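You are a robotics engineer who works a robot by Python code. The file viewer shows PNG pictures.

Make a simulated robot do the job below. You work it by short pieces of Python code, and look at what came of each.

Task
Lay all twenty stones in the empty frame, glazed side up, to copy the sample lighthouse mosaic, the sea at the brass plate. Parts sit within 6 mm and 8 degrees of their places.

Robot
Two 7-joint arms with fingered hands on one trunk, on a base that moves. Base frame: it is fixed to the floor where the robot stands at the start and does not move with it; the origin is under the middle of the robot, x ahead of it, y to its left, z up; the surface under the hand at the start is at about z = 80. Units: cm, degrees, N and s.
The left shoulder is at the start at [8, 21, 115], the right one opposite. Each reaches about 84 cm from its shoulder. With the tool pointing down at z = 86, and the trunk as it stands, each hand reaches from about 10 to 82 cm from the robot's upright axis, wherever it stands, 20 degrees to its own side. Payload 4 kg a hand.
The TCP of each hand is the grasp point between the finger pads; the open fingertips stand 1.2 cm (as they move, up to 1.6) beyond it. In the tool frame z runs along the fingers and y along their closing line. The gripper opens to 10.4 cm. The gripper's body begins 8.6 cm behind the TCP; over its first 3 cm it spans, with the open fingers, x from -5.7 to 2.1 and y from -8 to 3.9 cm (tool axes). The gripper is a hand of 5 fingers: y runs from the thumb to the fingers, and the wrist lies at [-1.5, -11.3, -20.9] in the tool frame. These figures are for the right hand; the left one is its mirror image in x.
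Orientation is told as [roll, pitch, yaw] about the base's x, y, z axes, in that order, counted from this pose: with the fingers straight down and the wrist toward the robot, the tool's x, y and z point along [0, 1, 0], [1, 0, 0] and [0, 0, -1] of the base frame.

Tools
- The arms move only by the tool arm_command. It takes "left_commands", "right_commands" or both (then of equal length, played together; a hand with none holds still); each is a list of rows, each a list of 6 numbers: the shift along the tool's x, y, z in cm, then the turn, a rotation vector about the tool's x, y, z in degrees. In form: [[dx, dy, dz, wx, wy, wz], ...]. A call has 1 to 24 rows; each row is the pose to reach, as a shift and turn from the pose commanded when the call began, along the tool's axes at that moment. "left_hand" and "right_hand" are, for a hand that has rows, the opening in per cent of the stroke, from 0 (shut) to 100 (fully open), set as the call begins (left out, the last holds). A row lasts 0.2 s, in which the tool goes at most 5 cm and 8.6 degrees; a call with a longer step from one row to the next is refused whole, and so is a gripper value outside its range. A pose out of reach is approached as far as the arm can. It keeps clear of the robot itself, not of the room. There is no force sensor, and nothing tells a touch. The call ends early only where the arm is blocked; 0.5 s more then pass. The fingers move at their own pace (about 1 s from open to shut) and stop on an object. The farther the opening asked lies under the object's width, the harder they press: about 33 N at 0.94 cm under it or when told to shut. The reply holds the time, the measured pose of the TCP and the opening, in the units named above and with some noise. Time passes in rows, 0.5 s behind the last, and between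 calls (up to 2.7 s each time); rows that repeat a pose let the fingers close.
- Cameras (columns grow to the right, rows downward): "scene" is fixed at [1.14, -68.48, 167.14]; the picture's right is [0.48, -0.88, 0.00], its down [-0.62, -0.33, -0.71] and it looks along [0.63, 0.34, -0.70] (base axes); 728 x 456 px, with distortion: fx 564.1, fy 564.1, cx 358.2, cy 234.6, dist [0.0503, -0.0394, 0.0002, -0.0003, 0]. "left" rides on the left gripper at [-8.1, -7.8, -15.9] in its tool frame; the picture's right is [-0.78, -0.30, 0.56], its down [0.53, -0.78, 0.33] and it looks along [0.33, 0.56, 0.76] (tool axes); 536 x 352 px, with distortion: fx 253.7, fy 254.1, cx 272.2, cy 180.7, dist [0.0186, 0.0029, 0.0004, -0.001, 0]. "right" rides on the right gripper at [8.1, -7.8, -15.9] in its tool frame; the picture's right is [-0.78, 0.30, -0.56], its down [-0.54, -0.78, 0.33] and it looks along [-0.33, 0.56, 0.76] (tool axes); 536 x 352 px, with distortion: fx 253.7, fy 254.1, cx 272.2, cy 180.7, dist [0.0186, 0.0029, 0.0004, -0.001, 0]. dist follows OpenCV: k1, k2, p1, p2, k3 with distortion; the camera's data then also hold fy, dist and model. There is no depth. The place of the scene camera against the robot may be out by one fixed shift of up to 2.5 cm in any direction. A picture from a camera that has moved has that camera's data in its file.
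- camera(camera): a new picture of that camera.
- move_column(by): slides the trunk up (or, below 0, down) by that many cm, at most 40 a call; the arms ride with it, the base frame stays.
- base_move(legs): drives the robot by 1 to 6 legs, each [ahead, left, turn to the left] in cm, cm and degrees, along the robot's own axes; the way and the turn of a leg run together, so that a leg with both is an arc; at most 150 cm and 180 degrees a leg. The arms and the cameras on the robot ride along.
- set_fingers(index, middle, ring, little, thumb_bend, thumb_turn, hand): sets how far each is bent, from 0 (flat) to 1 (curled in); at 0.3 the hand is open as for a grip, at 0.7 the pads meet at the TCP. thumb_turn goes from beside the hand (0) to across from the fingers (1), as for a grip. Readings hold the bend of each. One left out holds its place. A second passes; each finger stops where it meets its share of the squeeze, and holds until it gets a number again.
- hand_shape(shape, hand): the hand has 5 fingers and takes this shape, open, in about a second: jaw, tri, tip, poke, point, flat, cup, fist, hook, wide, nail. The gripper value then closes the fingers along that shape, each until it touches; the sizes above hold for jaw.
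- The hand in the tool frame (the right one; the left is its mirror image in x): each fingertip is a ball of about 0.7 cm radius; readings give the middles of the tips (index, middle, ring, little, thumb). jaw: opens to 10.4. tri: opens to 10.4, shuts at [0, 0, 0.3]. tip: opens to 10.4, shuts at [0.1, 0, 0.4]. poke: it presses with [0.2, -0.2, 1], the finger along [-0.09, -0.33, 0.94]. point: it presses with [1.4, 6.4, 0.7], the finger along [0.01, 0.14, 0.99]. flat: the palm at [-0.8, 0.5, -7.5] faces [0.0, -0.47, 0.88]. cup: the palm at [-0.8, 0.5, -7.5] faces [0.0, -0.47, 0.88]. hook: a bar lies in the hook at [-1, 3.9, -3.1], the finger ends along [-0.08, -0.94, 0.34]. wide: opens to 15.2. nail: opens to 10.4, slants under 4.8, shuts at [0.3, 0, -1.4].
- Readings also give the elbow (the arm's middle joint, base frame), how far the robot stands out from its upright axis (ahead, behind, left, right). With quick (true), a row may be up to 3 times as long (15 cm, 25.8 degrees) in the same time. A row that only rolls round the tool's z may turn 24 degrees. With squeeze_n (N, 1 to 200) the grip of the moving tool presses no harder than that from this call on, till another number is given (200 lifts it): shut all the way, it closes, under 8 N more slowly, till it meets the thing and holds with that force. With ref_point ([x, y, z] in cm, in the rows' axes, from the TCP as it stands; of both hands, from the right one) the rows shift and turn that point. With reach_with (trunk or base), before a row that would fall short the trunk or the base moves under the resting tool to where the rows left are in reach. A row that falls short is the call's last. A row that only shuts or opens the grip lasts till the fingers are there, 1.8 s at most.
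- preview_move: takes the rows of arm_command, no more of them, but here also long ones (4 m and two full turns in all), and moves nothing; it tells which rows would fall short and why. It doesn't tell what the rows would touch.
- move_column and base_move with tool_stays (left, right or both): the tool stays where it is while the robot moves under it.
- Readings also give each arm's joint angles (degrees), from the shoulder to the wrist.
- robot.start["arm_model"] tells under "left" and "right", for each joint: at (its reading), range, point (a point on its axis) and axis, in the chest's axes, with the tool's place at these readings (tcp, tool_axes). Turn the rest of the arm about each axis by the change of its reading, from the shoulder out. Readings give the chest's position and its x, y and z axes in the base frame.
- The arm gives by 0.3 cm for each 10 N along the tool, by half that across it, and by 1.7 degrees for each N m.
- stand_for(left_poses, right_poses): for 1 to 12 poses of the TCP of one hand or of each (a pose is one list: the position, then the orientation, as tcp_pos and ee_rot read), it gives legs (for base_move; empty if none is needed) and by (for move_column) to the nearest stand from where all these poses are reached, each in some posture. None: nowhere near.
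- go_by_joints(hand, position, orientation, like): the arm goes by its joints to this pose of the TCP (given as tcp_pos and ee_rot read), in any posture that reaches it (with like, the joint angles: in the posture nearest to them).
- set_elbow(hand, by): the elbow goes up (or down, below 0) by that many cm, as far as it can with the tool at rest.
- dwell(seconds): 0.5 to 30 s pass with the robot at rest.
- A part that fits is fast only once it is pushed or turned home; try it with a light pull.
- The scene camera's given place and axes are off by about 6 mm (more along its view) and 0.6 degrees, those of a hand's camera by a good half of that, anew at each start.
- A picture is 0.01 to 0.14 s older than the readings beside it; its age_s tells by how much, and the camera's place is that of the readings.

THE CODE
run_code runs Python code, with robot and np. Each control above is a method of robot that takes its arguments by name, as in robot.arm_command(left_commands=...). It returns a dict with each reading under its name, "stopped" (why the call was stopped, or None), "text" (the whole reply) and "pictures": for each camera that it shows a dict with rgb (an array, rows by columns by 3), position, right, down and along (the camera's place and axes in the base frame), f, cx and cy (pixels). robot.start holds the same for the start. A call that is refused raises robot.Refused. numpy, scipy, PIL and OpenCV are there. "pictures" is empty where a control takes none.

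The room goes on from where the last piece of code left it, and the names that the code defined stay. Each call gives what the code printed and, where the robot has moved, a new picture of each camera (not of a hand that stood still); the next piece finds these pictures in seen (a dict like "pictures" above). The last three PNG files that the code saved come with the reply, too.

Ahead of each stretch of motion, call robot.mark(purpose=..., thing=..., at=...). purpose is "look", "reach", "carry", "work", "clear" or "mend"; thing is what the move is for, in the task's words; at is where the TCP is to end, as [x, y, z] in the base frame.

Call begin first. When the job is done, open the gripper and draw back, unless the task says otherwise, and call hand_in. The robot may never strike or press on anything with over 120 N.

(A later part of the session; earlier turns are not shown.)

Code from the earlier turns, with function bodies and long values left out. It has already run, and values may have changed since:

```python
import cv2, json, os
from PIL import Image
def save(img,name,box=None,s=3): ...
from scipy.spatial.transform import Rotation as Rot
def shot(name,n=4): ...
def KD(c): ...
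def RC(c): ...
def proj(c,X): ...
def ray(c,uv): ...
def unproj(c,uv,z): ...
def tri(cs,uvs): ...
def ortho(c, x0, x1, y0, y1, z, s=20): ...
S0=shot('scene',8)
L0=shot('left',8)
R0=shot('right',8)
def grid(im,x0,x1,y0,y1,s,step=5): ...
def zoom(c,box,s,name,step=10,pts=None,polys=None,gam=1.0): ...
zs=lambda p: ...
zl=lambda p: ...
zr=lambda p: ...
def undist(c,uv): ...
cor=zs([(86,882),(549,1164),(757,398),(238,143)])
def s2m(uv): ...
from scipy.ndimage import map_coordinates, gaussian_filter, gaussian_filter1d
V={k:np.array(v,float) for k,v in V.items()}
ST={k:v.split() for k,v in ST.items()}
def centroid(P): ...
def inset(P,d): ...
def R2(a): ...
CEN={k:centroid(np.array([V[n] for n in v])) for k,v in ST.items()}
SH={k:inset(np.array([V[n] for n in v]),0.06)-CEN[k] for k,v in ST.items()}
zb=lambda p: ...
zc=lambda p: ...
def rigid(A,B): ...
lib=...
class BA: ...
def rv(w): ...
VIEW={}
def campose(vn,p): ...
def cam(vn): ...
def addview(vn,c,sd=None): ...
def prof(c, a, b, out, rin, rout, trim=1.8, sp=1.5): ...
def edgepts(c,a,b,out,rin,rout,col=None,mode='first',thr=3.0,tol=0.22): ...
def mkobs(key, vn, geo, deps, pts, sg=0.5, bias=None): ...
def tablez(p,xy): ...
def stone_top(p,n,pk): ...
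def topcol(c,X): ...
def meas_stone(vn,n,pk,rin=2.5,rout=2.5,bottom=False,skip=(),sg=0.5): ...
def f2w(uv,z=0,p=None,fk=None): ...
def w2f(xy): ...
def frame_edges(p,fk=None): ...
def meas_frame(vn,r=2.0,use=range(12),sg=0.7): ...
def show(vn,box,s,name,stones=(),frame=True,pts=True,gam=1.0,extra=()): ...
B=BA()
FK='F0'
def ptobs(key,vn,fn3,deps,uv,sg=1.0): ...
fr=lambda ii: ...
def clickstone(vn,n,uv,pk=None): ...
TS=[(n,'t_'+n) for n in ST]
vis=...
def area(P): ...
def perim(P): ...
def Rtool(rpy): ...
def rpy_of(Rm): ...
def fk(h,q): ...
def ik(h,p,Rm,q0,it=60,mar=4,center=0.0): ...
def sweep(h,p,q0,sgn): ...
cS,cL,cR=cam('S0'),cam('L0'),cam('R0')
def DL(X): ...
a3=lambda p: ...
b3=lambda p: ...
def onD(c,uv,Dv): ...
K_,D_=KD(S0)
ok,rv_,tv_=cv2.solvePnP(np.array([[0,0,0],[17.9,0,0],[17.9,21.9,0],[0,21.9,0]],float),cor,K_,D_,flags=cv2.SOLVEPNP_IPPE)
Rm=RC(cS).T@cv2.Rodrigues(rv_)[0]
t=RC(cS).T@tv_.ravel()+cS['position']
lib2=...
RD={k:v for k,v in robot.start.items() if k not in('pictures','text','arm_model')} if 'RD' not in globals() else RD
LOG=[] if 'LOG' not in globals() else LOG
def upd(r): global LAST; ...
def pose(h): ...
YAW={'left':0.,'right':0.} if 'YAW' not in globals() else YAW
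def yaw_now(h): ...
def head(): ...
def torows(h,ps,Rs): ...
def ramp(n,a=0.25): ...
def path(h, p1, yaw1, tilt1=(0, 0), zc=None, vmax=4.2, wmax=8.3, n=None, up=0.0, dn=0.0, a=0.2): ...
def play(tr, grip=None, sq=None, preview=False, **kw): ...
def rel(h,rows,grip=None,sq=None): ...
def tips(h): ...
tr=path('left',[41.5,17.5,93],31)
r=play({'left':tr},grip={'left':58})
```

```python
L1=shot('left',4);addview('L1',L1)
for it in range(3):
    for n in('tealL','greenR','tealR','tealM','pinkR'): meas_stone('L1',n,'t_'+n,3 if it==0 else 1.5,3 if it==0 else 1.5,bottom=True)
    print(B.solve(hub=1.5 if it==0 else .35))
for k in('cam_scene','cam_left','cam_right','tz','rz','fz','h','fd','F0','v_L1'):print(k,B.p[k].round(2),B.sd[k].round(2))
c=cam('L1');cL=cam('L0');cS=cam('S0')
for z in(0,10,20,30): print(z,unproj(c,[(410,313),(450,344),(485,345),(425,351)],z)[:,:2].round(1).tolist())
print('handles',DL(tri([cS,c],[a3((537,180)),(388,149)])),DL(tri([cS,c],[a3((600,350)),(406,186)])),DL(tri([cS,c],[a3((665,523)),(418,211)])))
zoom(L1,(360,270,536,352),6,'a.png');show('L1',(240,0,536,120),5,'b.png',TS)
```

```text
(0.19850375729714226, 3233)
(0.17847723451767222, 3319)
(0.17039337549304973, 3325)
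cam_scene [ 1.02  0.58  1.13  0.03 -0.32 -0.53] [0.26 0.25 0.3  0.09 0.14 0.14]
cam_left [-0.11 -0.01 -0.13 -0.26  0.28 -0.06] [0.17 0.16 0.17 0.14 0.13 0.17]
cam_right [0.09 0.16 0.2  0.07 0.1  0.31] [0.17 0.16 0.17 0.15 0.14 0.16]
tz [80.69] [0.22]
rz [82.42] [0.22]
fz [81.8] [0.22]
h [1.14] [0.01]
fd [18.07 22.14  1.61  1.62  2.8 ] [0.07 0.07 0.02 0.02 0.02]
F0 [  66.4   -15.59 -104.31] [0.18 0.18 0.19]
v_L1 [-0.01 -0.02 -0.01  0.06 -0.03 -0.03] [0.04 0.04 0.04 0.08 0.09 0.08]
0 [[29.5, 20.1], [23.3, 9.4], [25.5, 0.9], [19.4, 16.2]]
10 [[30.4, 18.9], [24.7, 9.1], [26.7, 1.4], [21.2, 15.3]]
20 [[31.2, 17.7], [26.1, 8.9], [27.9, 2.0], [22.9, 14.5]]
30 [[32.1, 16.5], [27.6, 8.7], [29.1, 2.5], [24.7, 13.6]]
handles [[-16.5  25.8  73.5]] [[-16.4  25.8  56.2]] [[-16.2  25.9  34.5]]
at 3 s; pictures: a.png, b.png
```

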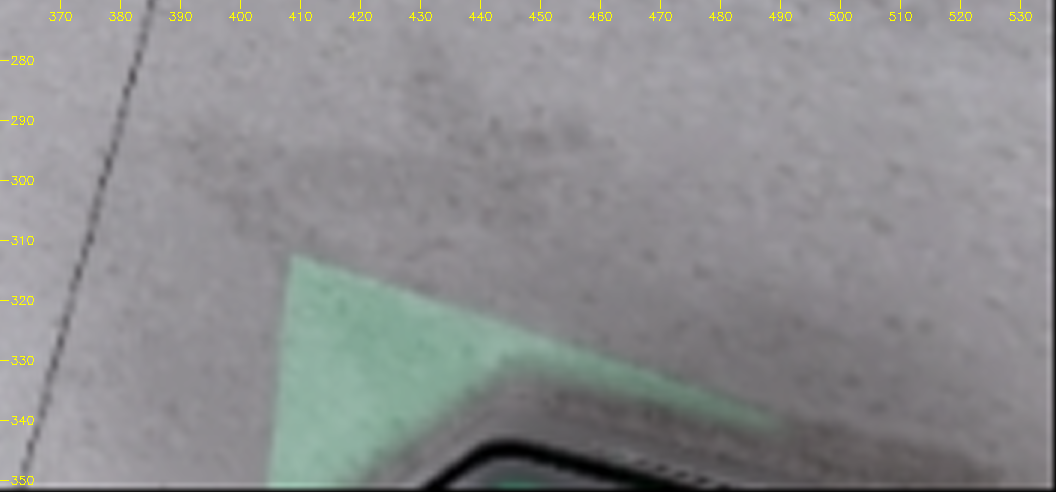

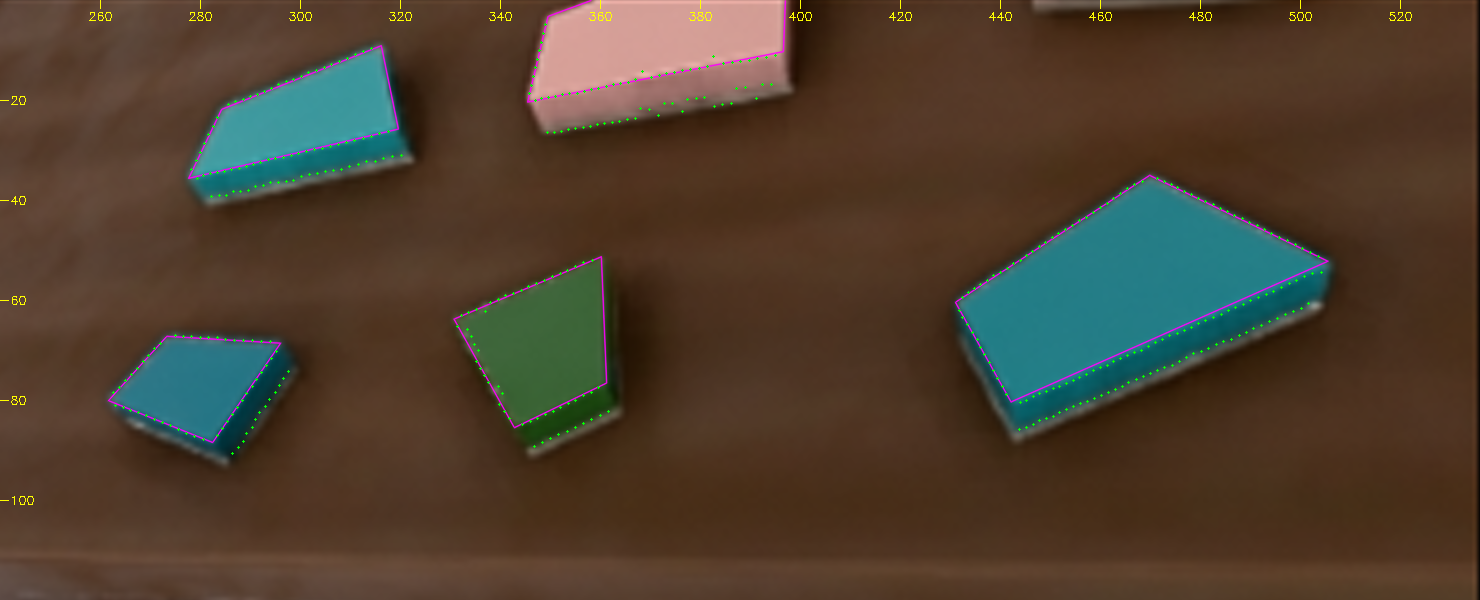

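```python
tgt=f2w([9,11-48.3])[:2];d=tgt-np.array([-0.1,-0.26]);th=B.p['F0'][2]+90
leg=R2(-th/2)@d/np.sinc(np.radians(th)/2/np.pi);print(leg,th)
robot.mark(purpose='reach',thing='teal sea stone, bottom left',at=[62,4,93])
r=upd(robot.base_move(legs=[[float(leg[0]),float(leg[1]),float(th)]]));print(r['text'])
YAW['left']+=th;YAW['right']+=th
print(DL(np.r_[RD['robot x, y, heading'][:2],0]))
```

```text
[20.0171845  -0.91289779] -14.313856956033433
t: 5.6
left_tcp_pos: [64.49, 3.6, 93.22]
left_ee_rot: [-0.2, 0.2, 16.8]
left_grip_width: 5.98
left_shape: tri
left_bend: [0.47, 0.47, 0.95, 0.96, 0.48, 1.0]
left_fingertips: [[-0.87, 3.69, 0.36], [0.89, 3.72, 0.38], [2.45, -0.72, -5.51], [3.64, -0.79, -6.17], [-0.02, -3.78, 0.3]]
left_joint angles: [43.9, 93.7, -93.2, 125.4, -123.2, 99.0, -68.9]
left_elbow: [57.82, 31.6, 116.49]
right_tcp_pos: [52.43, -53.02, 103.2]
right_ee_rot: [0.2, 0.2, -14.2]
right_grip_width: 10.36
right_shape: jaw
right_bend: [0.3, 0.3, 0.3, 0.3, 0.3, 0.97]
right_fingertips: [[0.58, 5.78, 0.32], [-1.1, 5.9, 0.34], [-2.74, 5.93, -0.05], [-4.33, 5.7, -1.88], [-0.03, -5.9, 0.21]]
right_joint angles: [71.6, 63.5, -38.3, 105.7, 60.9, -106.1, 5.9]
right_elbow: [23.36, -51.87, 100.15]
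trunk travel left (down, up): [-52.2, 31.8]
robot x, y, heading: [19.95, -3.35, -14.2]
stands out: [51.3, 27.0, 49.5, 53.0]
chest position: [20.26, -3.66, 114.77]
chest axes: [[0.9692, -0.2464, -0.003], [0.2464, 0.9692, 0.0007], [0.0028, -0.0014, 1.0]]
[[-48.    0.4   0. ]]
at 6 s; pictures: scene, right, left
```

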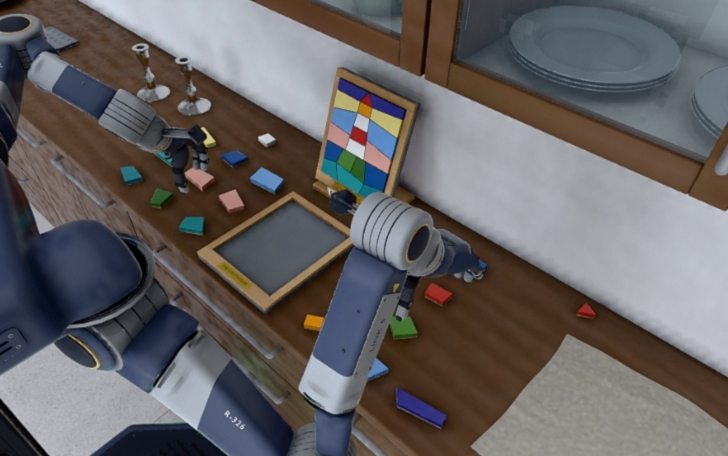

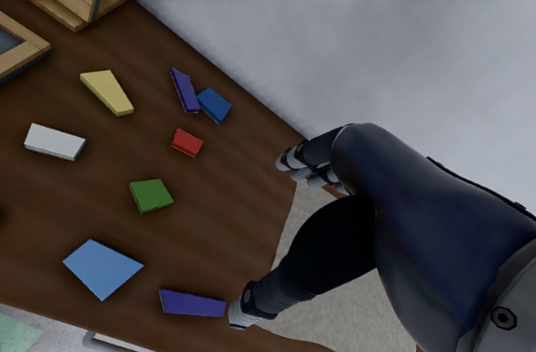

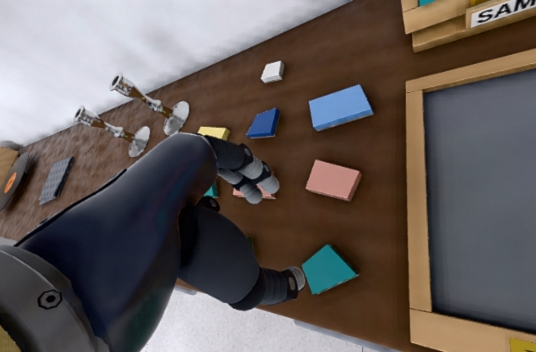

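```python
lib3=r'''
def botpts(c,a,b,out,r=2.5):
    rr=prof(c,a,b,out,r,r)
    if rr is None: return np.zeros((0,2))
    q,N,ds,F=rr;G=-gaussian_filter1d(F[...,1]*.5+F[...,2]*.3+F[...,0]*.2,1.3,axis=1,order=1)*4;o=[]
    for i in range(len(q)):
        g=G[i];pk=[j for j in range(8,len(ds)-8) if g[j]>=g[j-1] and g[j]>g[j+1] and g[j]>4]
        if not pk: continue
        j=pk[-1];f=F[i,j-4]
        if f.max()-f.min()>0.4*f.max():continue
        o.append(q[i]+(ds[j]+0.25*0.5*(g[j-1]-g[j+1])/(g[j-1]-2*g[j]+g[j+1]))*N[i])
    return np.array(o).reshape(-1,2)
def handmask(h,c,ft):
    m=np.zeros((352,536),np.uint8)
    body=np.array([(0,235),(20,238),(100,183),(150,143),(178,129),(200,130),(218,140),(222,175),(212,195),(224,205),(250,225),(264,255),(262,285),(240,308),(205,293),(182,283),(165,318),(140,352),(0,352)])
    if h=='right': body=np.array([(536,208),(470,175),(420,152),(385,130),(355,120),(335,128),(326,150),(335,180),(335,198),(305,215),(287,240),(280,270),(300,296),(325,293),(360,275),(378,268),(392,315),(412,352),(536,352)])
    cv2.fillPoly(m,[body.astype(np.int32)],1)
    sx=-1 if h=='left' else 1
    cp=np.array([8.1*sx,-7.8,-15.9]);Rm=np.array([[-0.777,0.297*sx,-0.555*sx],[-0.5345*sx,-0.777,0.333],[-0.333*sx,0.556,0.762]])
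    cc=dict(c,position=cp,right=Rm[0],down=Rm[1],along=Rm[2])
    for i,base in((0,(0.9*sx,2.6,-5.5)),(1,(-0.9*sx,2.6,-5.5)),(4,(0,-4.3,-5.5))):
        t=np.array(ft[i]);base=np.array(base);mid=(t+base)/2+[0,0.5*np.sign(base[1]),0]
        for a,b,r0,r1 in((t,mid,.78,1.0),(mid,base,1.0,1.2)):
            for s in np.linspace(0,1,8):
                X=a+s*(b-a);u=proj(cc,X);cv2.circle(m,(int(round(u[0])),int(round(u[1]))),int(round((r0+s*(r1-r0))*254/((X-cp)@Rm[2])+1.5)),1,-1)
    return m>0
NV=[0] if 'NV' not in globals() else NV
def look(h,n=3):
    c=shot(h,n);NV[0]+=1;vn=h[0].upper()+'_%d'%NV[0]
    if h!='scene': c['mask']=handmask(h,c,RD[h+'_fingertips']);c['tcp']=pose(h);c['ft']=np.array(RD[h+'_fingertips'])
    addview(vn,c);return vn
'''
exec(lib3)
src=lib[lib.index('def meas_stone'):lib.index('def f2w')].replace("edgepts(c,a-h*up,b-h*up,o,1.5,1.5,None,'near') if(bottom and w>3.5","botpts(c,a-h*up,b-h*up,o) if(bottom and w>6")
exec(src)
vS,vL,vR=look('scene',6),look('left',6),look('right',6)
vis.update({'L1':['tealL','greenR','tealR','tealM','pinkR'],vS:['tealL','tealR','greenR','pinkL','pinkR','blueR','dblueL','white1','orange','red','indigoR','roof'],vL:['tealL','pinkL','blueR','dblueL','white1','yellowR'],vR:['white2','yellowL','greenL','blueL','indigoR','red','indigoL','dblueR']})
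B.pr['v_'+vL][1][:3]=0.15;B.pr['v_'+vR][1][:3]=0.15
B.p['h'][0]=1.35
for k in list(B.obs):
    if k[0]=='c':del B.obs[k]
for it in range(4):
    for vn in vis:
        r_=3 if it<2 and vn in(vL,vR) else 1.5
        for n in vis[vn]: meas_stone(vn,n,'t_'+n,r_,r_,bottom=it>0)
        if vn!='L1':meas_frame(vn,r_)
    print(B.solve(hub=1.2 if it==0 else .35))
def rep(*ks):
    for k in ks:print(k,B.p[k].round(2),B.sd[k].round(2) if k in B.sd else '')
rep('cam_scene','cam_left','cam_right','tz','rz','fz','h','fd','F0','v_'+vL,'v_'+vR,'bias_left','bias_right','bias_scene')
print({n:round((area(B.p['sh_'+n].reshape(-1,2))-area(SH[n]))/perim(SH[n]),3) for n in ST})
VIEW[vL]['rgb0']=VIEW[vL]['rgb'];show(vL,(180,40,536,352),4,'a.png',TS);show(vR,(0,30,340,352),4,'b.png',TS)
im=VIEW[vL]['rgb'].copy();im[VIEW[vL]['mask'],0]+=60;im2=VIEW[vR]['rgb'].copy();im2[VIEW[vR]['mask'],0]+=60;Image.fromarray(np.c_['1',im,im2] if 0 else np.concatenate([im,im2],1)).save('c.png')
```

```text
(0.13842986307515437, 4764)
(0.12258332526955526, 4893)
(0.12098465855959026, 4913)
(0.12099906599870829, 4914)
cam_scene [ 1.01  0.3   0.89 -0.12 -0.29 -0.52] [0.21 0.2  0.25 0.06 0.12 0.12]
cam_left [-0.12 -0.12 -0.18 -0.39  0.38 -0.05] [0.16 0.15 0.16 0.12 0.1  0.14]
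cam_right [-0.01  0.21  0.24  0.1   0.27  0.3 ] [0.15 0.15 0.16 0.12 0.11 0.14]
tz [80.55] [0.21]
rz [82.45] [0.2]
fz [81.8] [0.2]
h [1.3] [0.01]
fd [18.11 22.11  1.6   1.61  2.82] [0.05 0.06 0.01 0.01 0.02]
F0 [  66.35  -15.68 -104.28] [0.16 0.17 0.16]
v_L_2 [-0.14  0.01 -0.11 -0.01  0.03 -0.01] [0.07 0.07 0.07 0.08 0.08 0.07]
v_R_3 [ 0.07 -0.06 -0.13  0.02  0.01  0.01] [0.07 0.08 0.07 0.08 0.08 0.07]
bias_left [-0.14] [0.07]
bias_right [-0.07] [0.06]
bias_scene [-0.21] [0.05]
{'tealL': np.float64(0.061), 'tealM': np.float64(0.039), 'tealR': np.float64(0.032), 'dblueL': np.float64(0.038), 'greenL': np.float64(-0.006), 'greenR': np.float64(0.004), 'dblueR': np.float64(-0.01), 'pinkL': np.float64(0.043), 'white2': np.float64(-0.056), 'pinkR': np.float64(-0.025), 'red': np.float64(-0.017), 'blueL': np.float64(0.009), 'blueR': np.float64(-0.031), 'white1': np.float64(0.001), 'yellowL': np.float64(0.006), 'yellowR': np.float64(0.002), 'orange': np.float64(-0.024), 'indigoL': np.float64(0.011), 'indigoR': np.float64(-0.008), 'roof': np.float64(0.01)}
at 6 s; pictures: a.png, b.png, c.png
```

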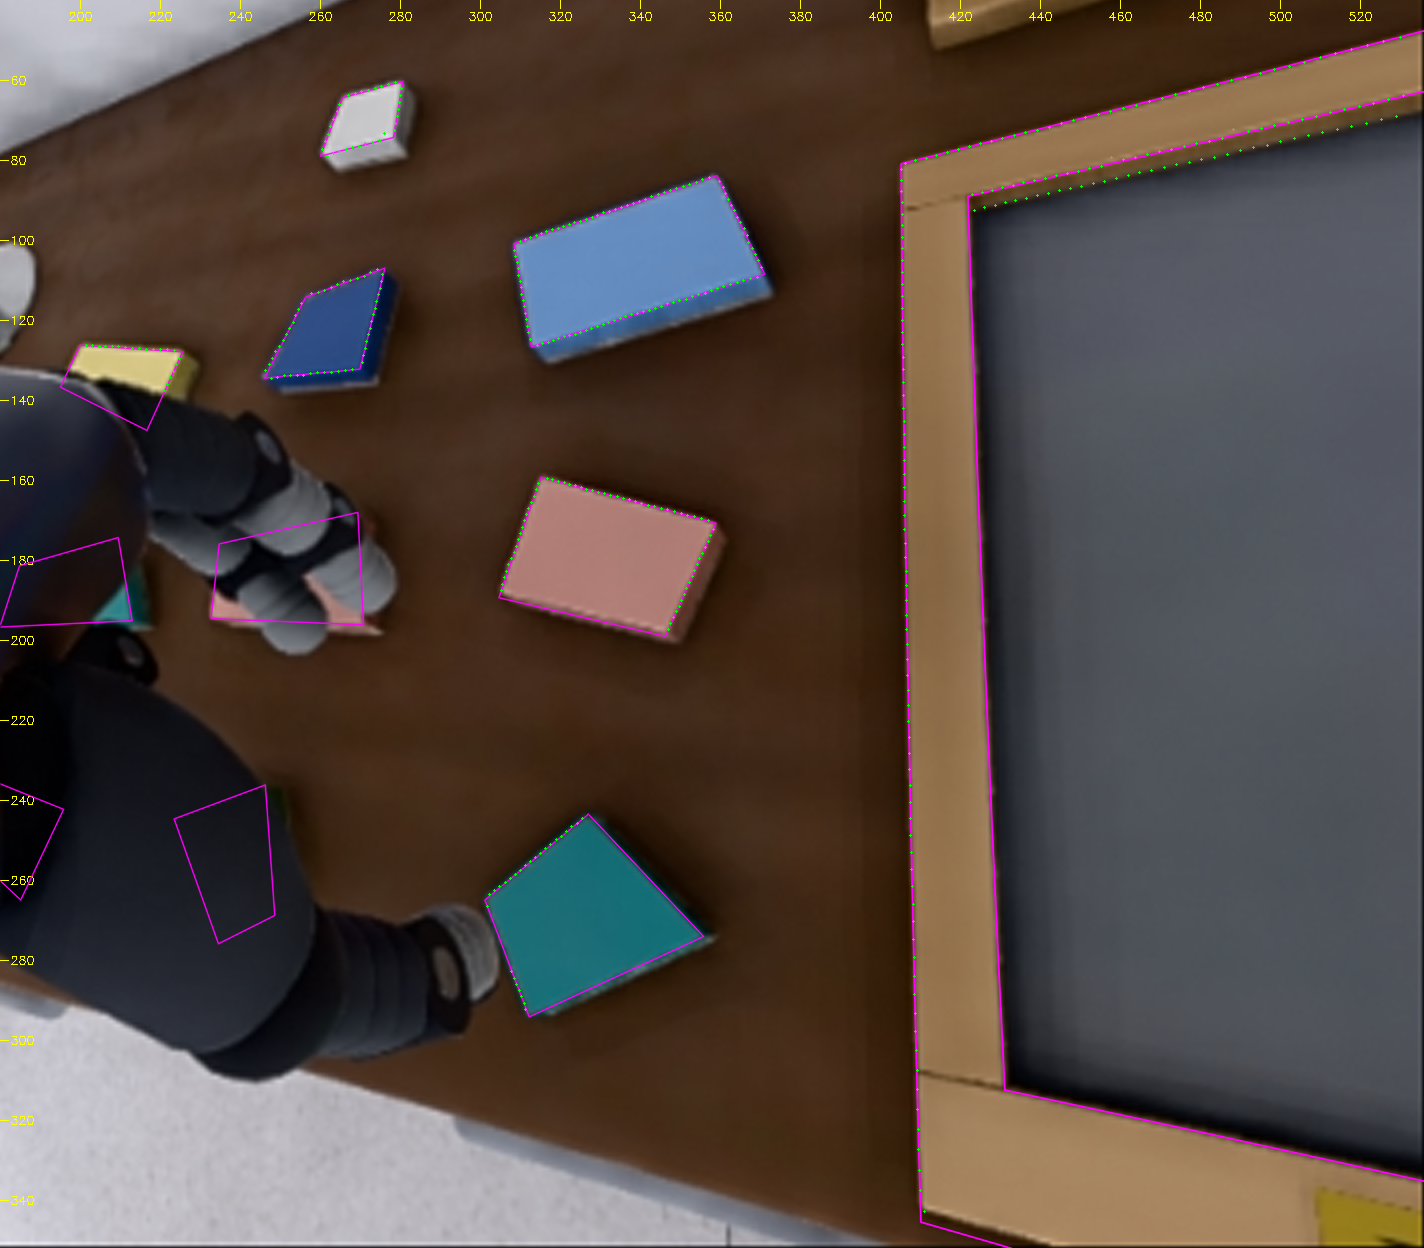

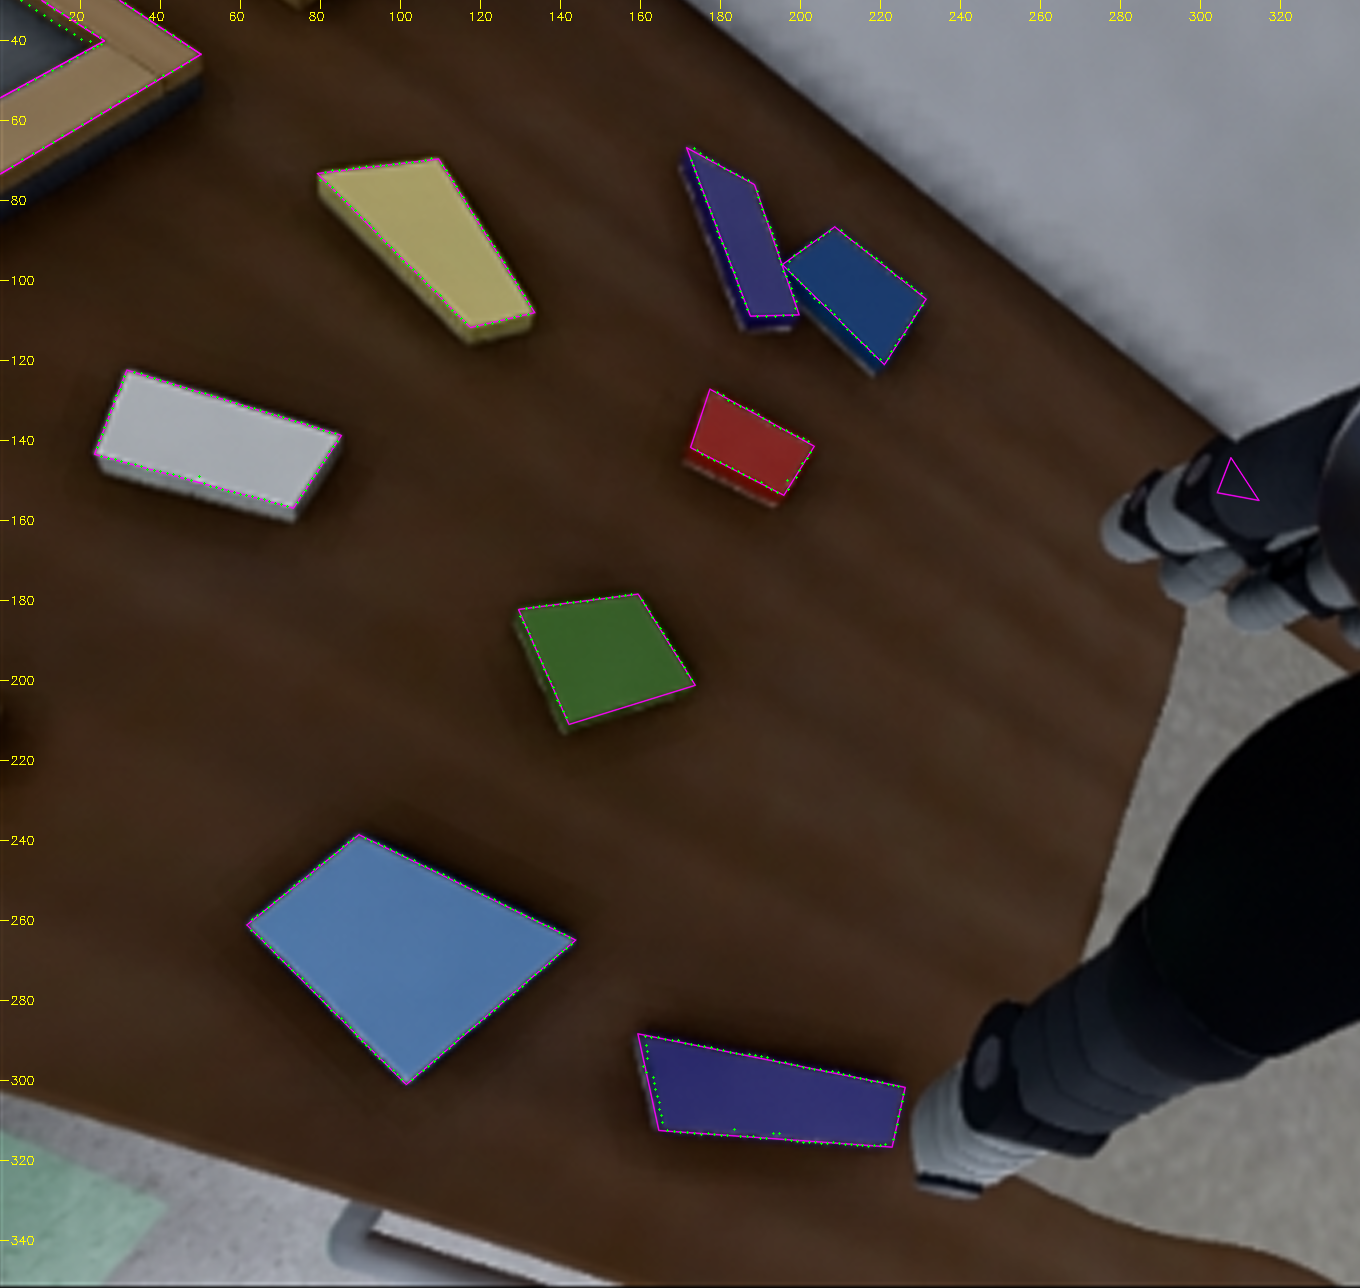

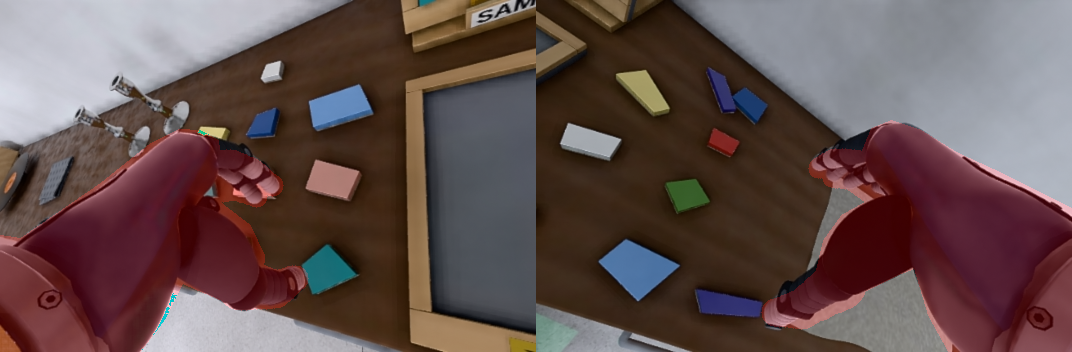

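```python
src=lib[lib.index('def meas_frame'):lib.index('def show')].replace("(face<0 or face>0.3)","(face<0 or (face>0.25 and i>=4))").replace("(cc[:,2]>0.42*cc[:,0])","(cc[:,2]>0.38*cc[:,0])").replace("tol=0.15","tol=0.22")
exec(src)
for k,v in V.items():B.add('V_'+k,v,0.12)
B.add('g',0.13,0.1)
def tile_obs(n):
    def fn(p): return (inset(np.array([p['V_'+k] for k in ST[n]]),p['g'][0]/2)-CEN[n]-p['sh_'+n].reshape(-1,2)).ravel()/0.015*0.2
    B.obs[('tile',n)]=(fn,['V_'+k for k in ST[n]]+['g','sh_'+n],0.2)
for n in ST: tile_obs(n);B.pr['sh_'+n][1][:]=1
def con(keys,f): B.obs[('con',)+tuple(keys)]=(lambda p:np.array(f([p['V_'+k] for k in keys]))*2,['V_'+k for k in keys],0.004)
def same(ks,ax):con(ks.split(),lambda v:[x[ax]-v[0][ax] for x in v[1:]])
def coll(ks):con(ks.split(),lambda v:[((x-v[0])[0]*(v[-1]-v[0])[1]-(x-v[0])[1]*(v[-1]-v[0])[0])/np.linalg.norm(v[-1]-v[0]) for x in v[1:-1]])
same('BL l1 l2 l3 l4 l5 TL',0);same('BR r1 r2 r3 r4 r5 TR',0);same('BL ul ur BR',1);same('TL ap TR',1);same('l2 gl a1 gm b1 gr r2',1)
for a in('a2 b2','a3 b3','a4 b4','a5 b5'):same(a,1)
coll('a1 a2 pa a3 a4');coll('b1 b2 pb b3 b4');coll('hl hm hr')
con(['BL','TR'],lambda v:(v[0]+v[1])/2-[9,11])
B.p['fd'][4]=2.62
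for it in range(3):
    for vn in vis:
        for n in vis[vn]: meas_stone(vn,n,'t_'+n,1.5,1.5,bottom=True)
        if vn!='L1':meas_frame(vn,2.5 if it==0 else 1.5)
    print(B.solve())
rep('cam_scene','cam_left','cam_right','tz','rz','fz','h','fd','F0','g','v_'+vL,'v_'+vR,'bias_left','bias_right','bias_scene')
print({k:B.p['V_'+k].round(2).tolist() for k in V})
print({n:round(float(np.abs(B.obs[('tile',n)][0](B.p)).max()*0.075),3) for n in ST})
show(vL,(280,40,536,352),4,'a.png',TS);show(vS,(170,170,380,330),6,'b.png',TS)
```

```text
(0.11701964528858759, 4895)
(0.11411903926263753, 4855)
(0.11373496824107644, 4846)
cam_scene [ 1.06  0.28  0.68 -0.13 -0.26 -0.55] [0.22 0.2  0.28 0.06 0.12 0.12]
cam_left [-0.14 -0.17 -0.15 -0.39  0.38 -0.07] [0.16 0.15 0.16 0.12 0.1  0.14]
cam_right [0.02 0.17 0.27 0.09 0.3  0.29] [0.16 0.15 0.16 0.12 0.11 0.14]
tz [80.46] [0.22]
rz [82.35] [0.21]
fz [81.7] [0.21]
h [1.3] [0.01]
fd [18.14 22.17  1.62  1.62  2.59] [0.06 0.07 0.02 0.01 0.04]
F0 [  66.47  -15.7  -104.27] [0.18 0.16 0.16]
g [0.11] [0.02]
v_L_2 [-0.13 -0.   -0.08  0.01  0.04 -0.02] [0.08 0.07 0.07 0.08 0.08 0.07]
v_R_3 [ 0.11 -0.07 -0.12  0.04 -0.    0.01] [0.08 0.09 0.07 0.08 0.08 0.07]
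bias_left [-0.09] [0.07]
bias_right [-0.03] [0.07]
bias_scene [-0.16] [0.05]
{'BL': [-0.0, -0.06], 'BR': [18.0, -0.06], 'TR': [18.0, 22.06], 'TL': [-0.0, 22.06], 'l5': [-0.0, 19.65], 'l4': [-0.0, 15.53], 'l3': [-0.0, 12.23], 'l2': [-0.0, 7.9], 'l1': [-0.0, 3.32], 'r5': [18.0, 20.07], 'r4': [18.0, 15.93], 'r3': [18.0, 11.14], 'r2': [18.0, 7.9], 'r1': [18.0, 3.86], 'ap': [8.55, 22.06], 'a5': [6.77, 19.42], 'b5': [10.19, 19.42], 'a4': [6.8, 17.01], 'b4': [10.18, 17.01], 'a3': [6.45, 13.9], 'b3': [10.51, 13.9], 'a2': [6.11, 10.9], 'b2': [10.84, 10.9], 'pa': [6.18, 11.58], 'pb': [10.67, 12.44], 'a1': [5.76, 7.9], 'b1': [11.16, 7.9], 'gl': [5.14, 7.9], 'gm': [9.17, 7.9], 'gr': [11.74, 7.9], 'hl': [3.99, 4.12], 'hm': [8.37, 3.52], 'hr': [12.76, 2.92], 'ul': [5.47, -0.06], 'ur': [11.98, -0.06]}
{'tealL': 0.005, 'tealM': 0.004, 'tealR': 0.003, 'dblueL': 0.003, 'greenL': 0.002, 'greenR': 0.003, 'dblueR': 0.003, 'pinkL': 0.005, 'white2': 0.002, 'pinkR': 0.002, 'red': 0.002, 'blueL': 0.006, 'blueR': 0.005, 'white1': 0.002, 'yellowL': 0.003, 'yellowR': 0.001, 'orange': 0.005, 'indigoL': 0.004, 'indigoR': 0.008, 'roof': 0.002}
at 6 s; pictures: a.png, b.png
```

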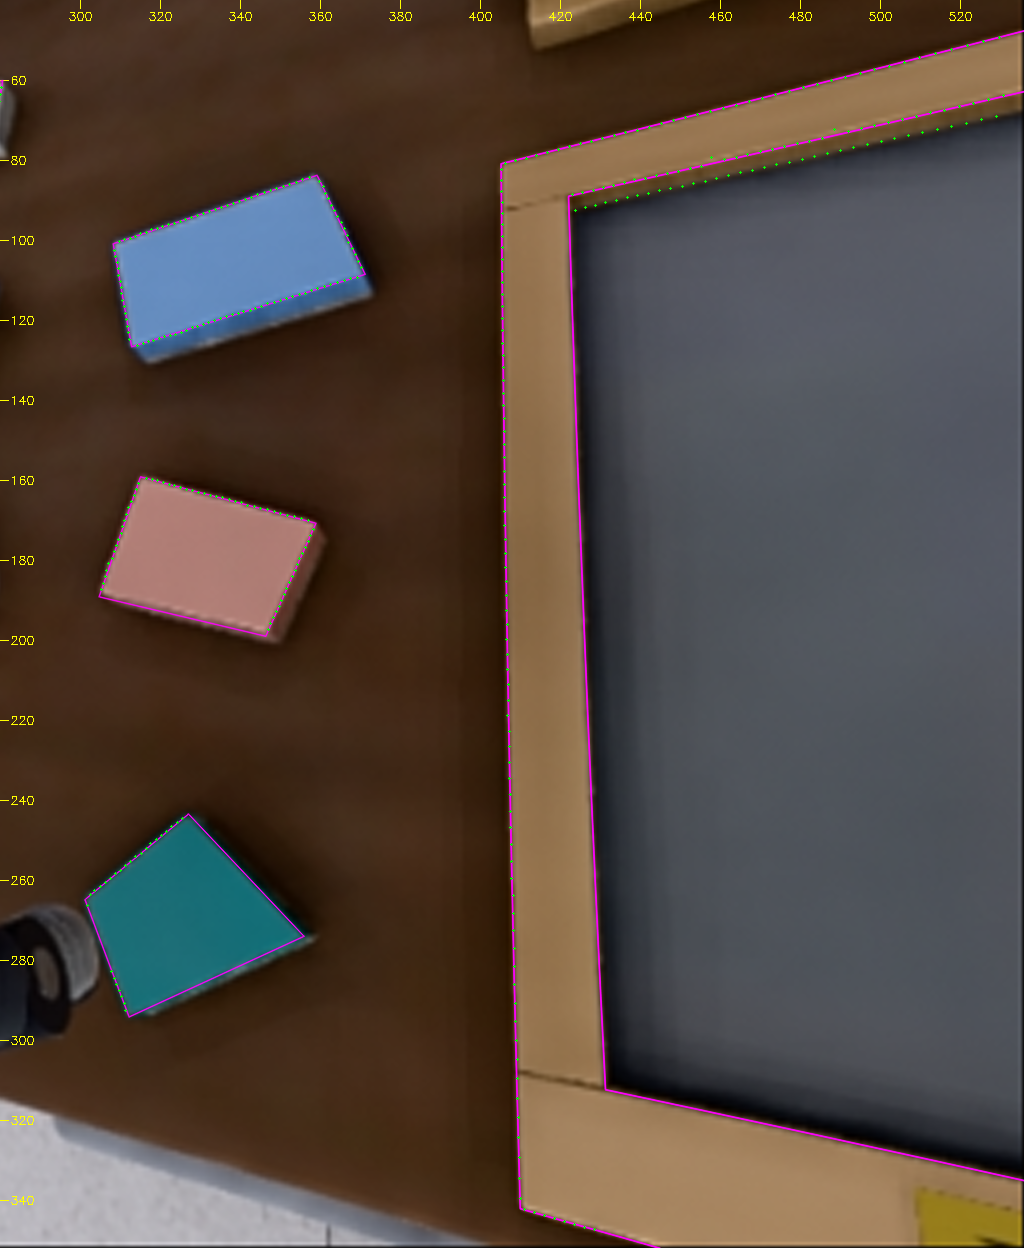

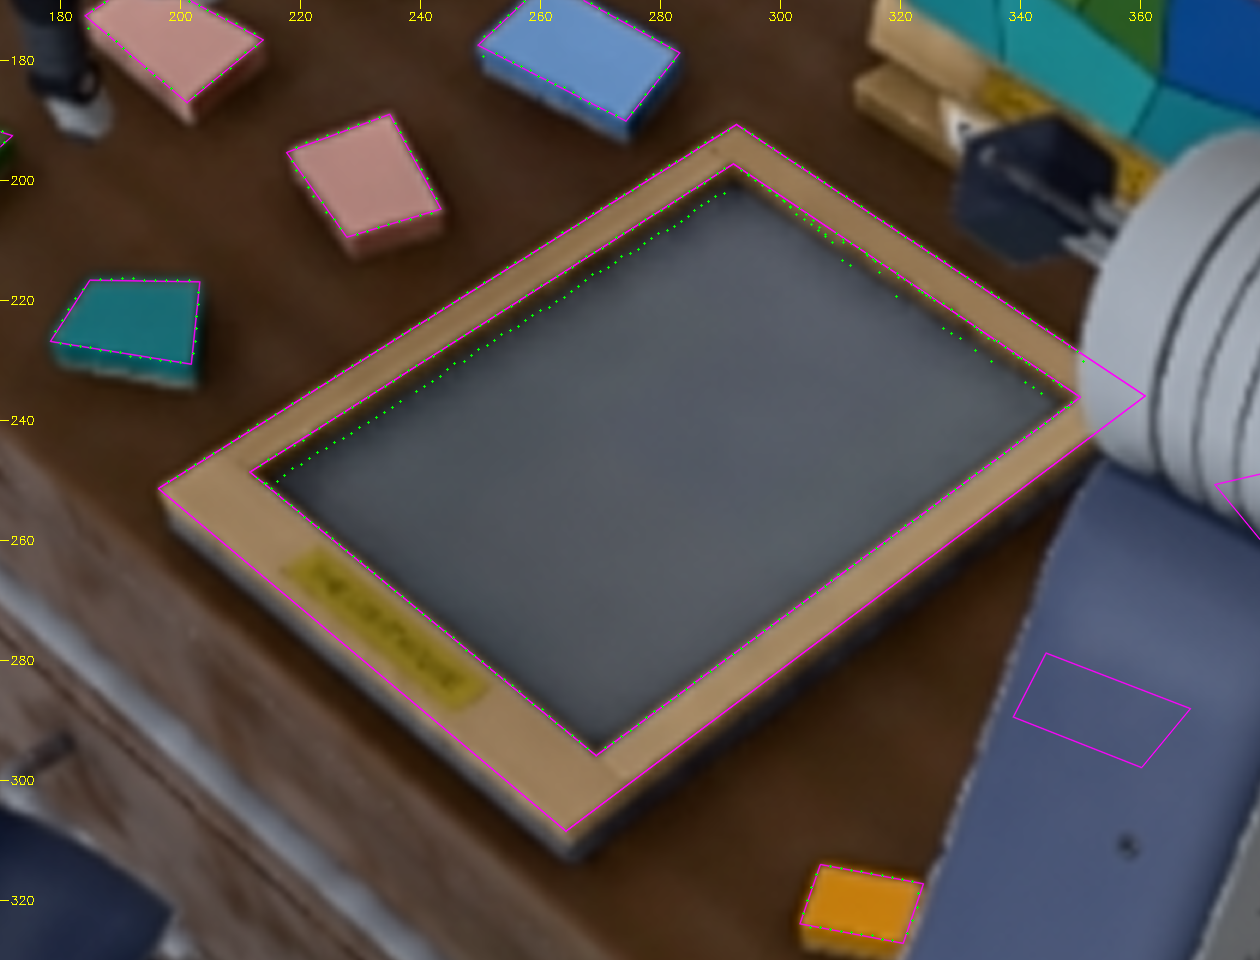

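```python
def balls(vn,r=0.7):
    c=cam(vn);c0=VIEW[vn];p,Rm=c0['tcp'];out=[]
    # tips ride with the view's own correction
    m=B.p['v_'+vn];c=dict(c0);mm=B.p['cam_'+c0['name']];c['position']=c0['position']+mm[:3]@c0['R0'];c['right'],c['down'],c['along']=rv(mm[3:]).T@c0['R0']
    for i in(0,1,4):
        X=p+Rm@c0['ft'][i];d=X-c['position'];d/=np.linalg.norm(d);e1=np.cross(d,[0,0,1.]);e1/=np.linalg.norm(e1);e2=np.cross(d,e1)
        t=np.linspace(0,2*np.pi,40)[:,None];out.append(proj(c,X+r*(np.cos(t)*e1+np.sin(t)*e2)))
    return out
a=zoom(VIEW[vL],(220,150,330,310),7,None,polys=balls(vL),gam=0.7);b=zoom(VIEW[vR],(220,130,330,340),7,None,polys=balls(vR),gam=0.7)
Image.fromarray(a).save('a.png');Image.fromarray(b).save('b.png')
c0=VIEW[vL];p,Rm=c0['tcp'];print(Rm.T@(c0['position']-p),(c0['R0']@Rm).round(4));c0=VIEW[vR];p,Rm=c0['tcp'];print(Rm.T@(c0['position']-p),(c0['R0']@Rm).round(4))
```

```text
[ -8.11550496  -7.78513994 -15.90469036] [[-0.7755 -0.2982  0.5564]
 [ 0.537  -0.7751  0.333 ]
 [ 0.3319  0.5571  0.7612]]
[  8.1045395   -7.86863079 -15.8144361 ] [[-0.7757  0.2951 -0.5578]
 [-0.5345 -0.7772  0.3321]
 [-0.3355  0.5558  0.7606]]
at 6 s; pictures: a.png, b.png
```

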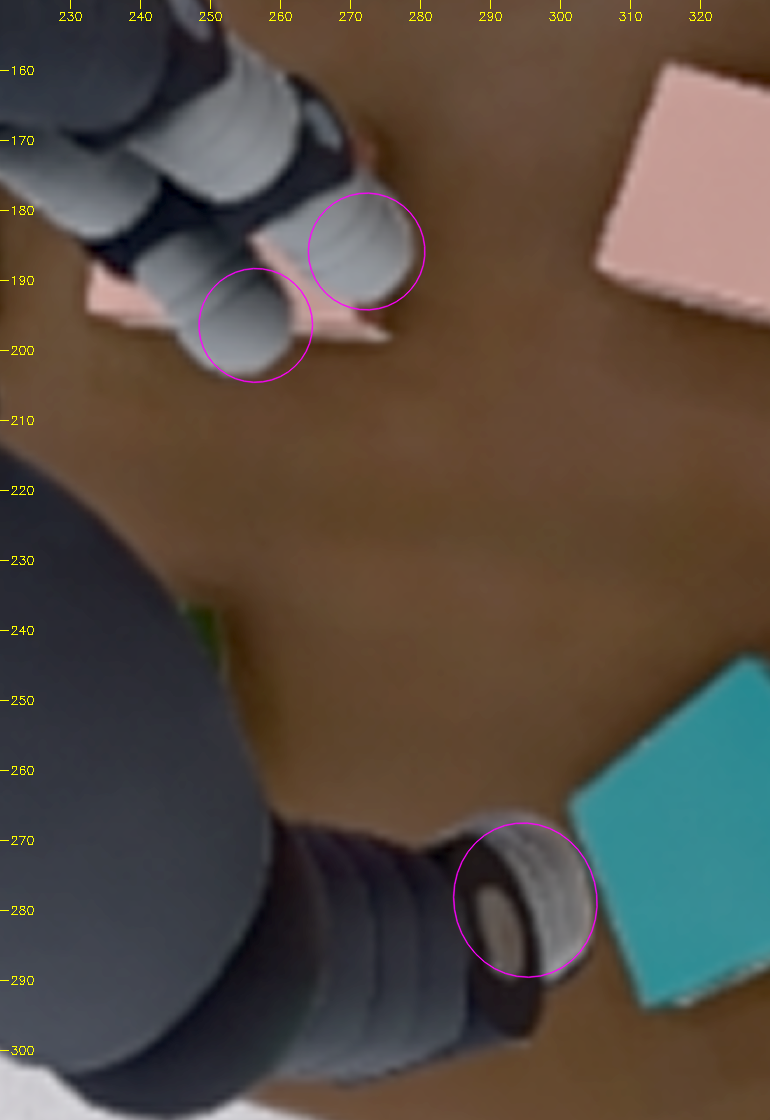

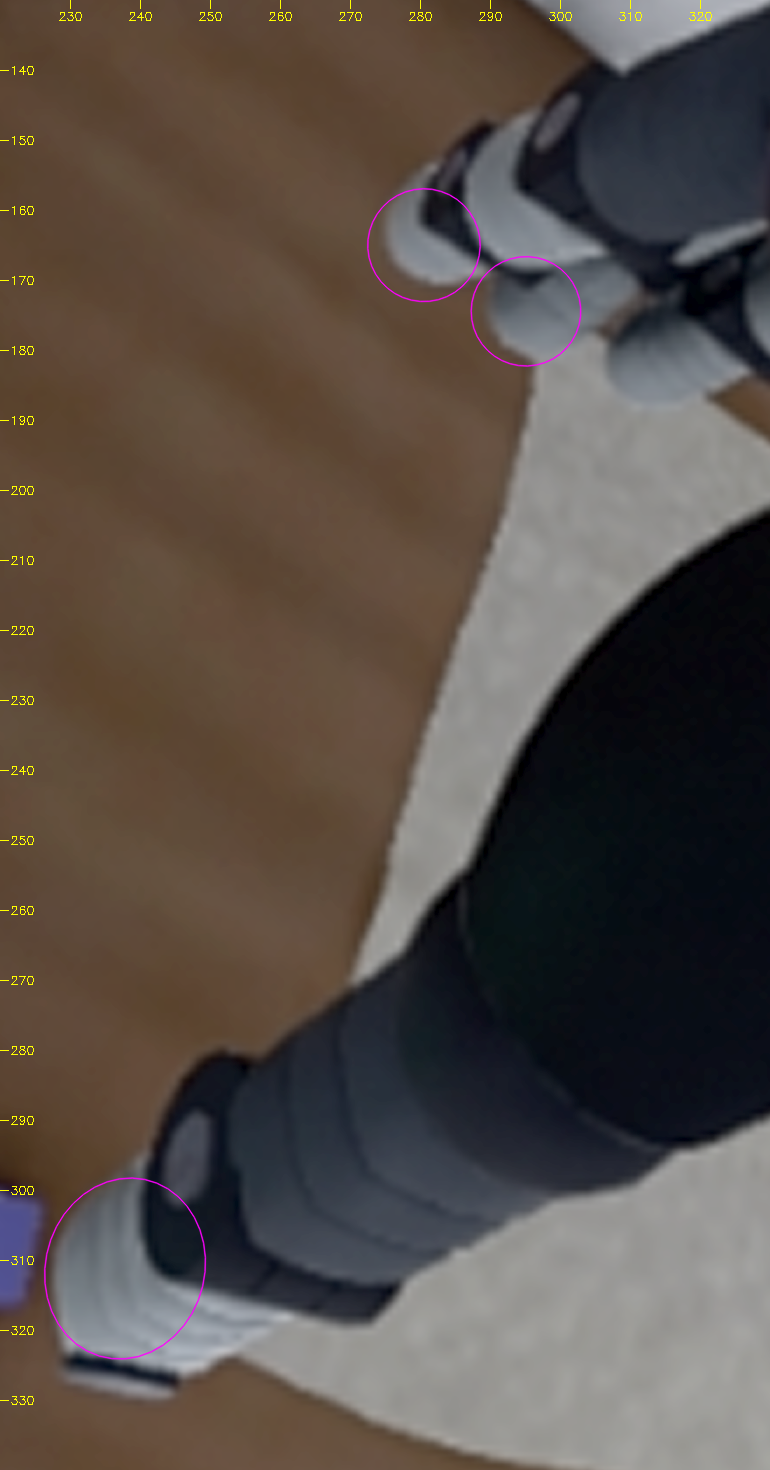

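```python
lib4=r'''
def mount(h):
    sx=-1 if h=='left' else 1
    A=np.array([[-0.7756,0.2967*sx,-0.557*sx],[-0.5357*sx,-0.776,0.3326],[-0.3337*sx,0.5565,0.761]]);U,_,Vt=np.linalg.svd(A)
    return np.array([8.1*sx,-7.8,-15.9]),U@Vt
def handpose(vn,p=None):
    p=p or B.p;c=VIEW[vn];m=p['v_'+vn];C=c['position']+m[:3]@c['R0'];Rc=rv(m[3:]).T@c['R0'];t,A=mount(c['name']);Rt=Rc.T@A
    return C-Rt@t,Rt
def sethand(vn):
    h=VIEW[vn]['name'];p,Rt=handpose(vn);p0,R0=VIEW[vn]['tcp']
    RD[h+'_tcp_pos']=p.tolist();RD[h+'_ee_rot']=rpy_of(Rt).tolist();print('hand by picture',p.round(2),rpy_of(Rt).round(2),'minus reading',(p-p0).round(2),Rot.from_matrix(Rt@R0.T).as_rotvec(degrees=True).round(2))
def shp(n): return B.p['sh_'+n].reshape(-1,2)
def gripplan(n,phi,off=0.0,wt=0.7):
    P=shp(n);E=np.roll(P,-1,0)-P;N=np.c_[E[:,1],-E[:,0]]/np.linalg.norm(E,axis=1,keepdims=True);d=R2(phi)[:,0]
    i=np.argmax(N@d);j=np.argmin(N@d);d=wt*N[i]-(1-wt)*N[j];d/=np.linalg.norm(d);e=np.array([-d[1],d[0]]);o=off*e
    a=((P[i]-o)@N[i]+0.7)/(d@N[i]);b=((P[j]-o)@N[j]+0.7)/(d@N[j]);ang=np.degrees(np.arctan2(d[1],d[0]));ang=phi+(ang-phi+180)%360-180
    print(n,'finger edge spans',(np.sort((P[[i,(i+1)%len(P)]]-o)@e)).round(1),'thumb edge',(np.sort((P[[j,(j+1)%len(P)]]-o)@e)).round(1),'width',round(a-b-1.4,2),'phi',round(ang,1))
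    return dict(c=o+d*(a+b)/2,phi=ang,w=a-b-1.4)
GP={} if 'GP' not in globals() else GP
DEPTH=0.18
def pickpose(n,yawnear,pk=None):
    g=GP[n];q=B.p[pk or 't_'+n];y=q[2]+g['phi'];y=yawnear+(y-yawnear+180)%360-180
    return np.r_[q[:2]+R2(q[2])@g['c'],B.p['tz'][0]+B.p['h'][0]-DEPTH+0.35],y
def pct(w): return float(np.clip(w/10.3*100,0,100))
ONT={n:'t_'+n for n in ST} if 'ONT' not in globals() else ONT
PLACED={} if 'PLACED' not in globals() else PLACED
def occl(vn,held=None):
    c=VIEW[vn]
    if 'mask0' not in c: c['mask0']=c.get('mask',np.zeros(c['rgb'].shape[:2],bool)).copy()
    c['mask']=c['mask0'].copy()
    if held:
        X,up=stone_top(B.p,*held);u=proj(cam(vn),np.r_[X,X-B.p['h'][0]*up]);m=np.zeros(c['mask'].shape,np.uint8)
        cv2.fillConvexPoly(m,cv2.convexHull(np.round(u).astype(np.int32)),1);c['mask']|=cv2.dilate(m,np.ones((7,7),np.uint8))>0
def inview(vn,n,pk,dmax=45):
    c=cam(vn);X,_=stone_top(B.p,n,pk);u=proj(c,X.mean(0));h,w=c['rgb'].shape[:2]
    if not(5<u[0]<w-5 and 5<u[1]<h-5) or (c['name']!='scene' and np.linalg.norm(X.mean(0)-c['position'])>dmax): return False
    if 'mask' in c:
        q=proj(c,np.r_[X*.8+.2*X.mean(0),X.mean(0)[None]]);q=np.clip(np.round(q).astype(int),0,[w-1,h-1])
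        if c['mask'][q[:,1],q[:,0]].mean()>0.5: return False
    return True
def reg(vn,skip=(),frame=True,r0=3,new=(),full=False):
    S=[(n,pk) for n,pk in list(ONT.items())+list(PLACED.items()) if n not in skip and inview(vn,n,pk)]
    for it,r_ in enumerate((r0,max(1.5,r0*.6),1.5,1.5)):
        for n,pk in S: meas_stone(vn,n,pk,r_,min(r_,1.5) if pk[0]=='p' and n not in new else r_,bottom=(it>1 and pk[0]=='t'))
        if frame: meas_frame(vn,r_,use=range(8) if PLACED else range(12))
        ks=[k for k in B.obs if k[0]==vn]
        res=B.solve(['v_'+vn]+[pk for n,pk in S if n in new],ks,hub=1.2 if it==0 else .35)
    print(vn,'stones',[n for n,_ in S],'res',res,'v',B.p['v_'+vn].round(2))
    if full: print('full',B.solve(it=3))
    return S
def allst(): return list(ONT.items())+list(PLACED.items())
'''
exec(lib4)
sethand(vL)
GP['tealL']=gripplan('tealL',90)
p,y=pickpose('tealL',17);print(p,y)
robot.mark(purpose='reach',thing='teal sea stone, bottom left',at=p.tolist())
play({'left':path('left',p+[0,0,2.2],y)},grip={'left':pct(GP['tealL']['w']+1.8)})
v=look('left');reg(v,full=True);sethand(v);rep('cam_left','tz','h','g','fd');print(pickpose('tealL',17),RD['left_fingertips'])
show(v,(180,100,420,330),5,'a.png',allst())
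```

```text
hand by picture [64.51  3.62 93.34] [-0.29  0.21 16.69] minus reading [0.02 0.02 0.12] [-0.09 -0.02 -0.11]
tealL finger edge spans [-1.8  2.2] thumb edge [-2.7  2.6] width 3.76 phi 98.0
[62.4647598   4.90819064 81.92848259] 24.560654536857726
left at [62.42  4.53 84.03] [-0.1 -0.1 24.3] err [-0.04 -0.38 -0.1 ] [-0.05 -0.13 -0.26] w 5.58 rows 3
L_4 stones ['tealL', 'tealM', 'dblueL', 'pinkL', 'pinkR', 'blueR'] res (0.16712987351661357, 660) v [-0.13 -0.    0.1   0.06 -0.07  0.02]
full (0.11626886421833023, 5506)
hand by picture [62.36  4.56 84.08] [-0.11 -0.04 24.35] minus reading [-0.06  0.03  0.05] [-0.04  0.05  0.05]
cam_left [-0.13 -0.3  -0.1  -0.27  0.47  0.1 ] [0.15 0.13 0.16 0.1  0.07 0.11]
tz [80.44] [0.19]
h [1.3] [0.01]
g [0.12] [0.02]
fd [18.14 22.18  1.62  1.62  2.59] [0.04 0.05 0.01 0.01 0.03]
(array([62.62204898,  4.75787472, 81.90837077]), np.float64(24.23466761448043)) [[-0.9, 3.55, 0.41], [0.87, 3.53, 0.42], [2.45, -0.72, -5.51], [3.57, -0.72, -6.12], [-0.02, -3.55, 0.27]]
at 7 s; pictures: scene, left, a.png
```

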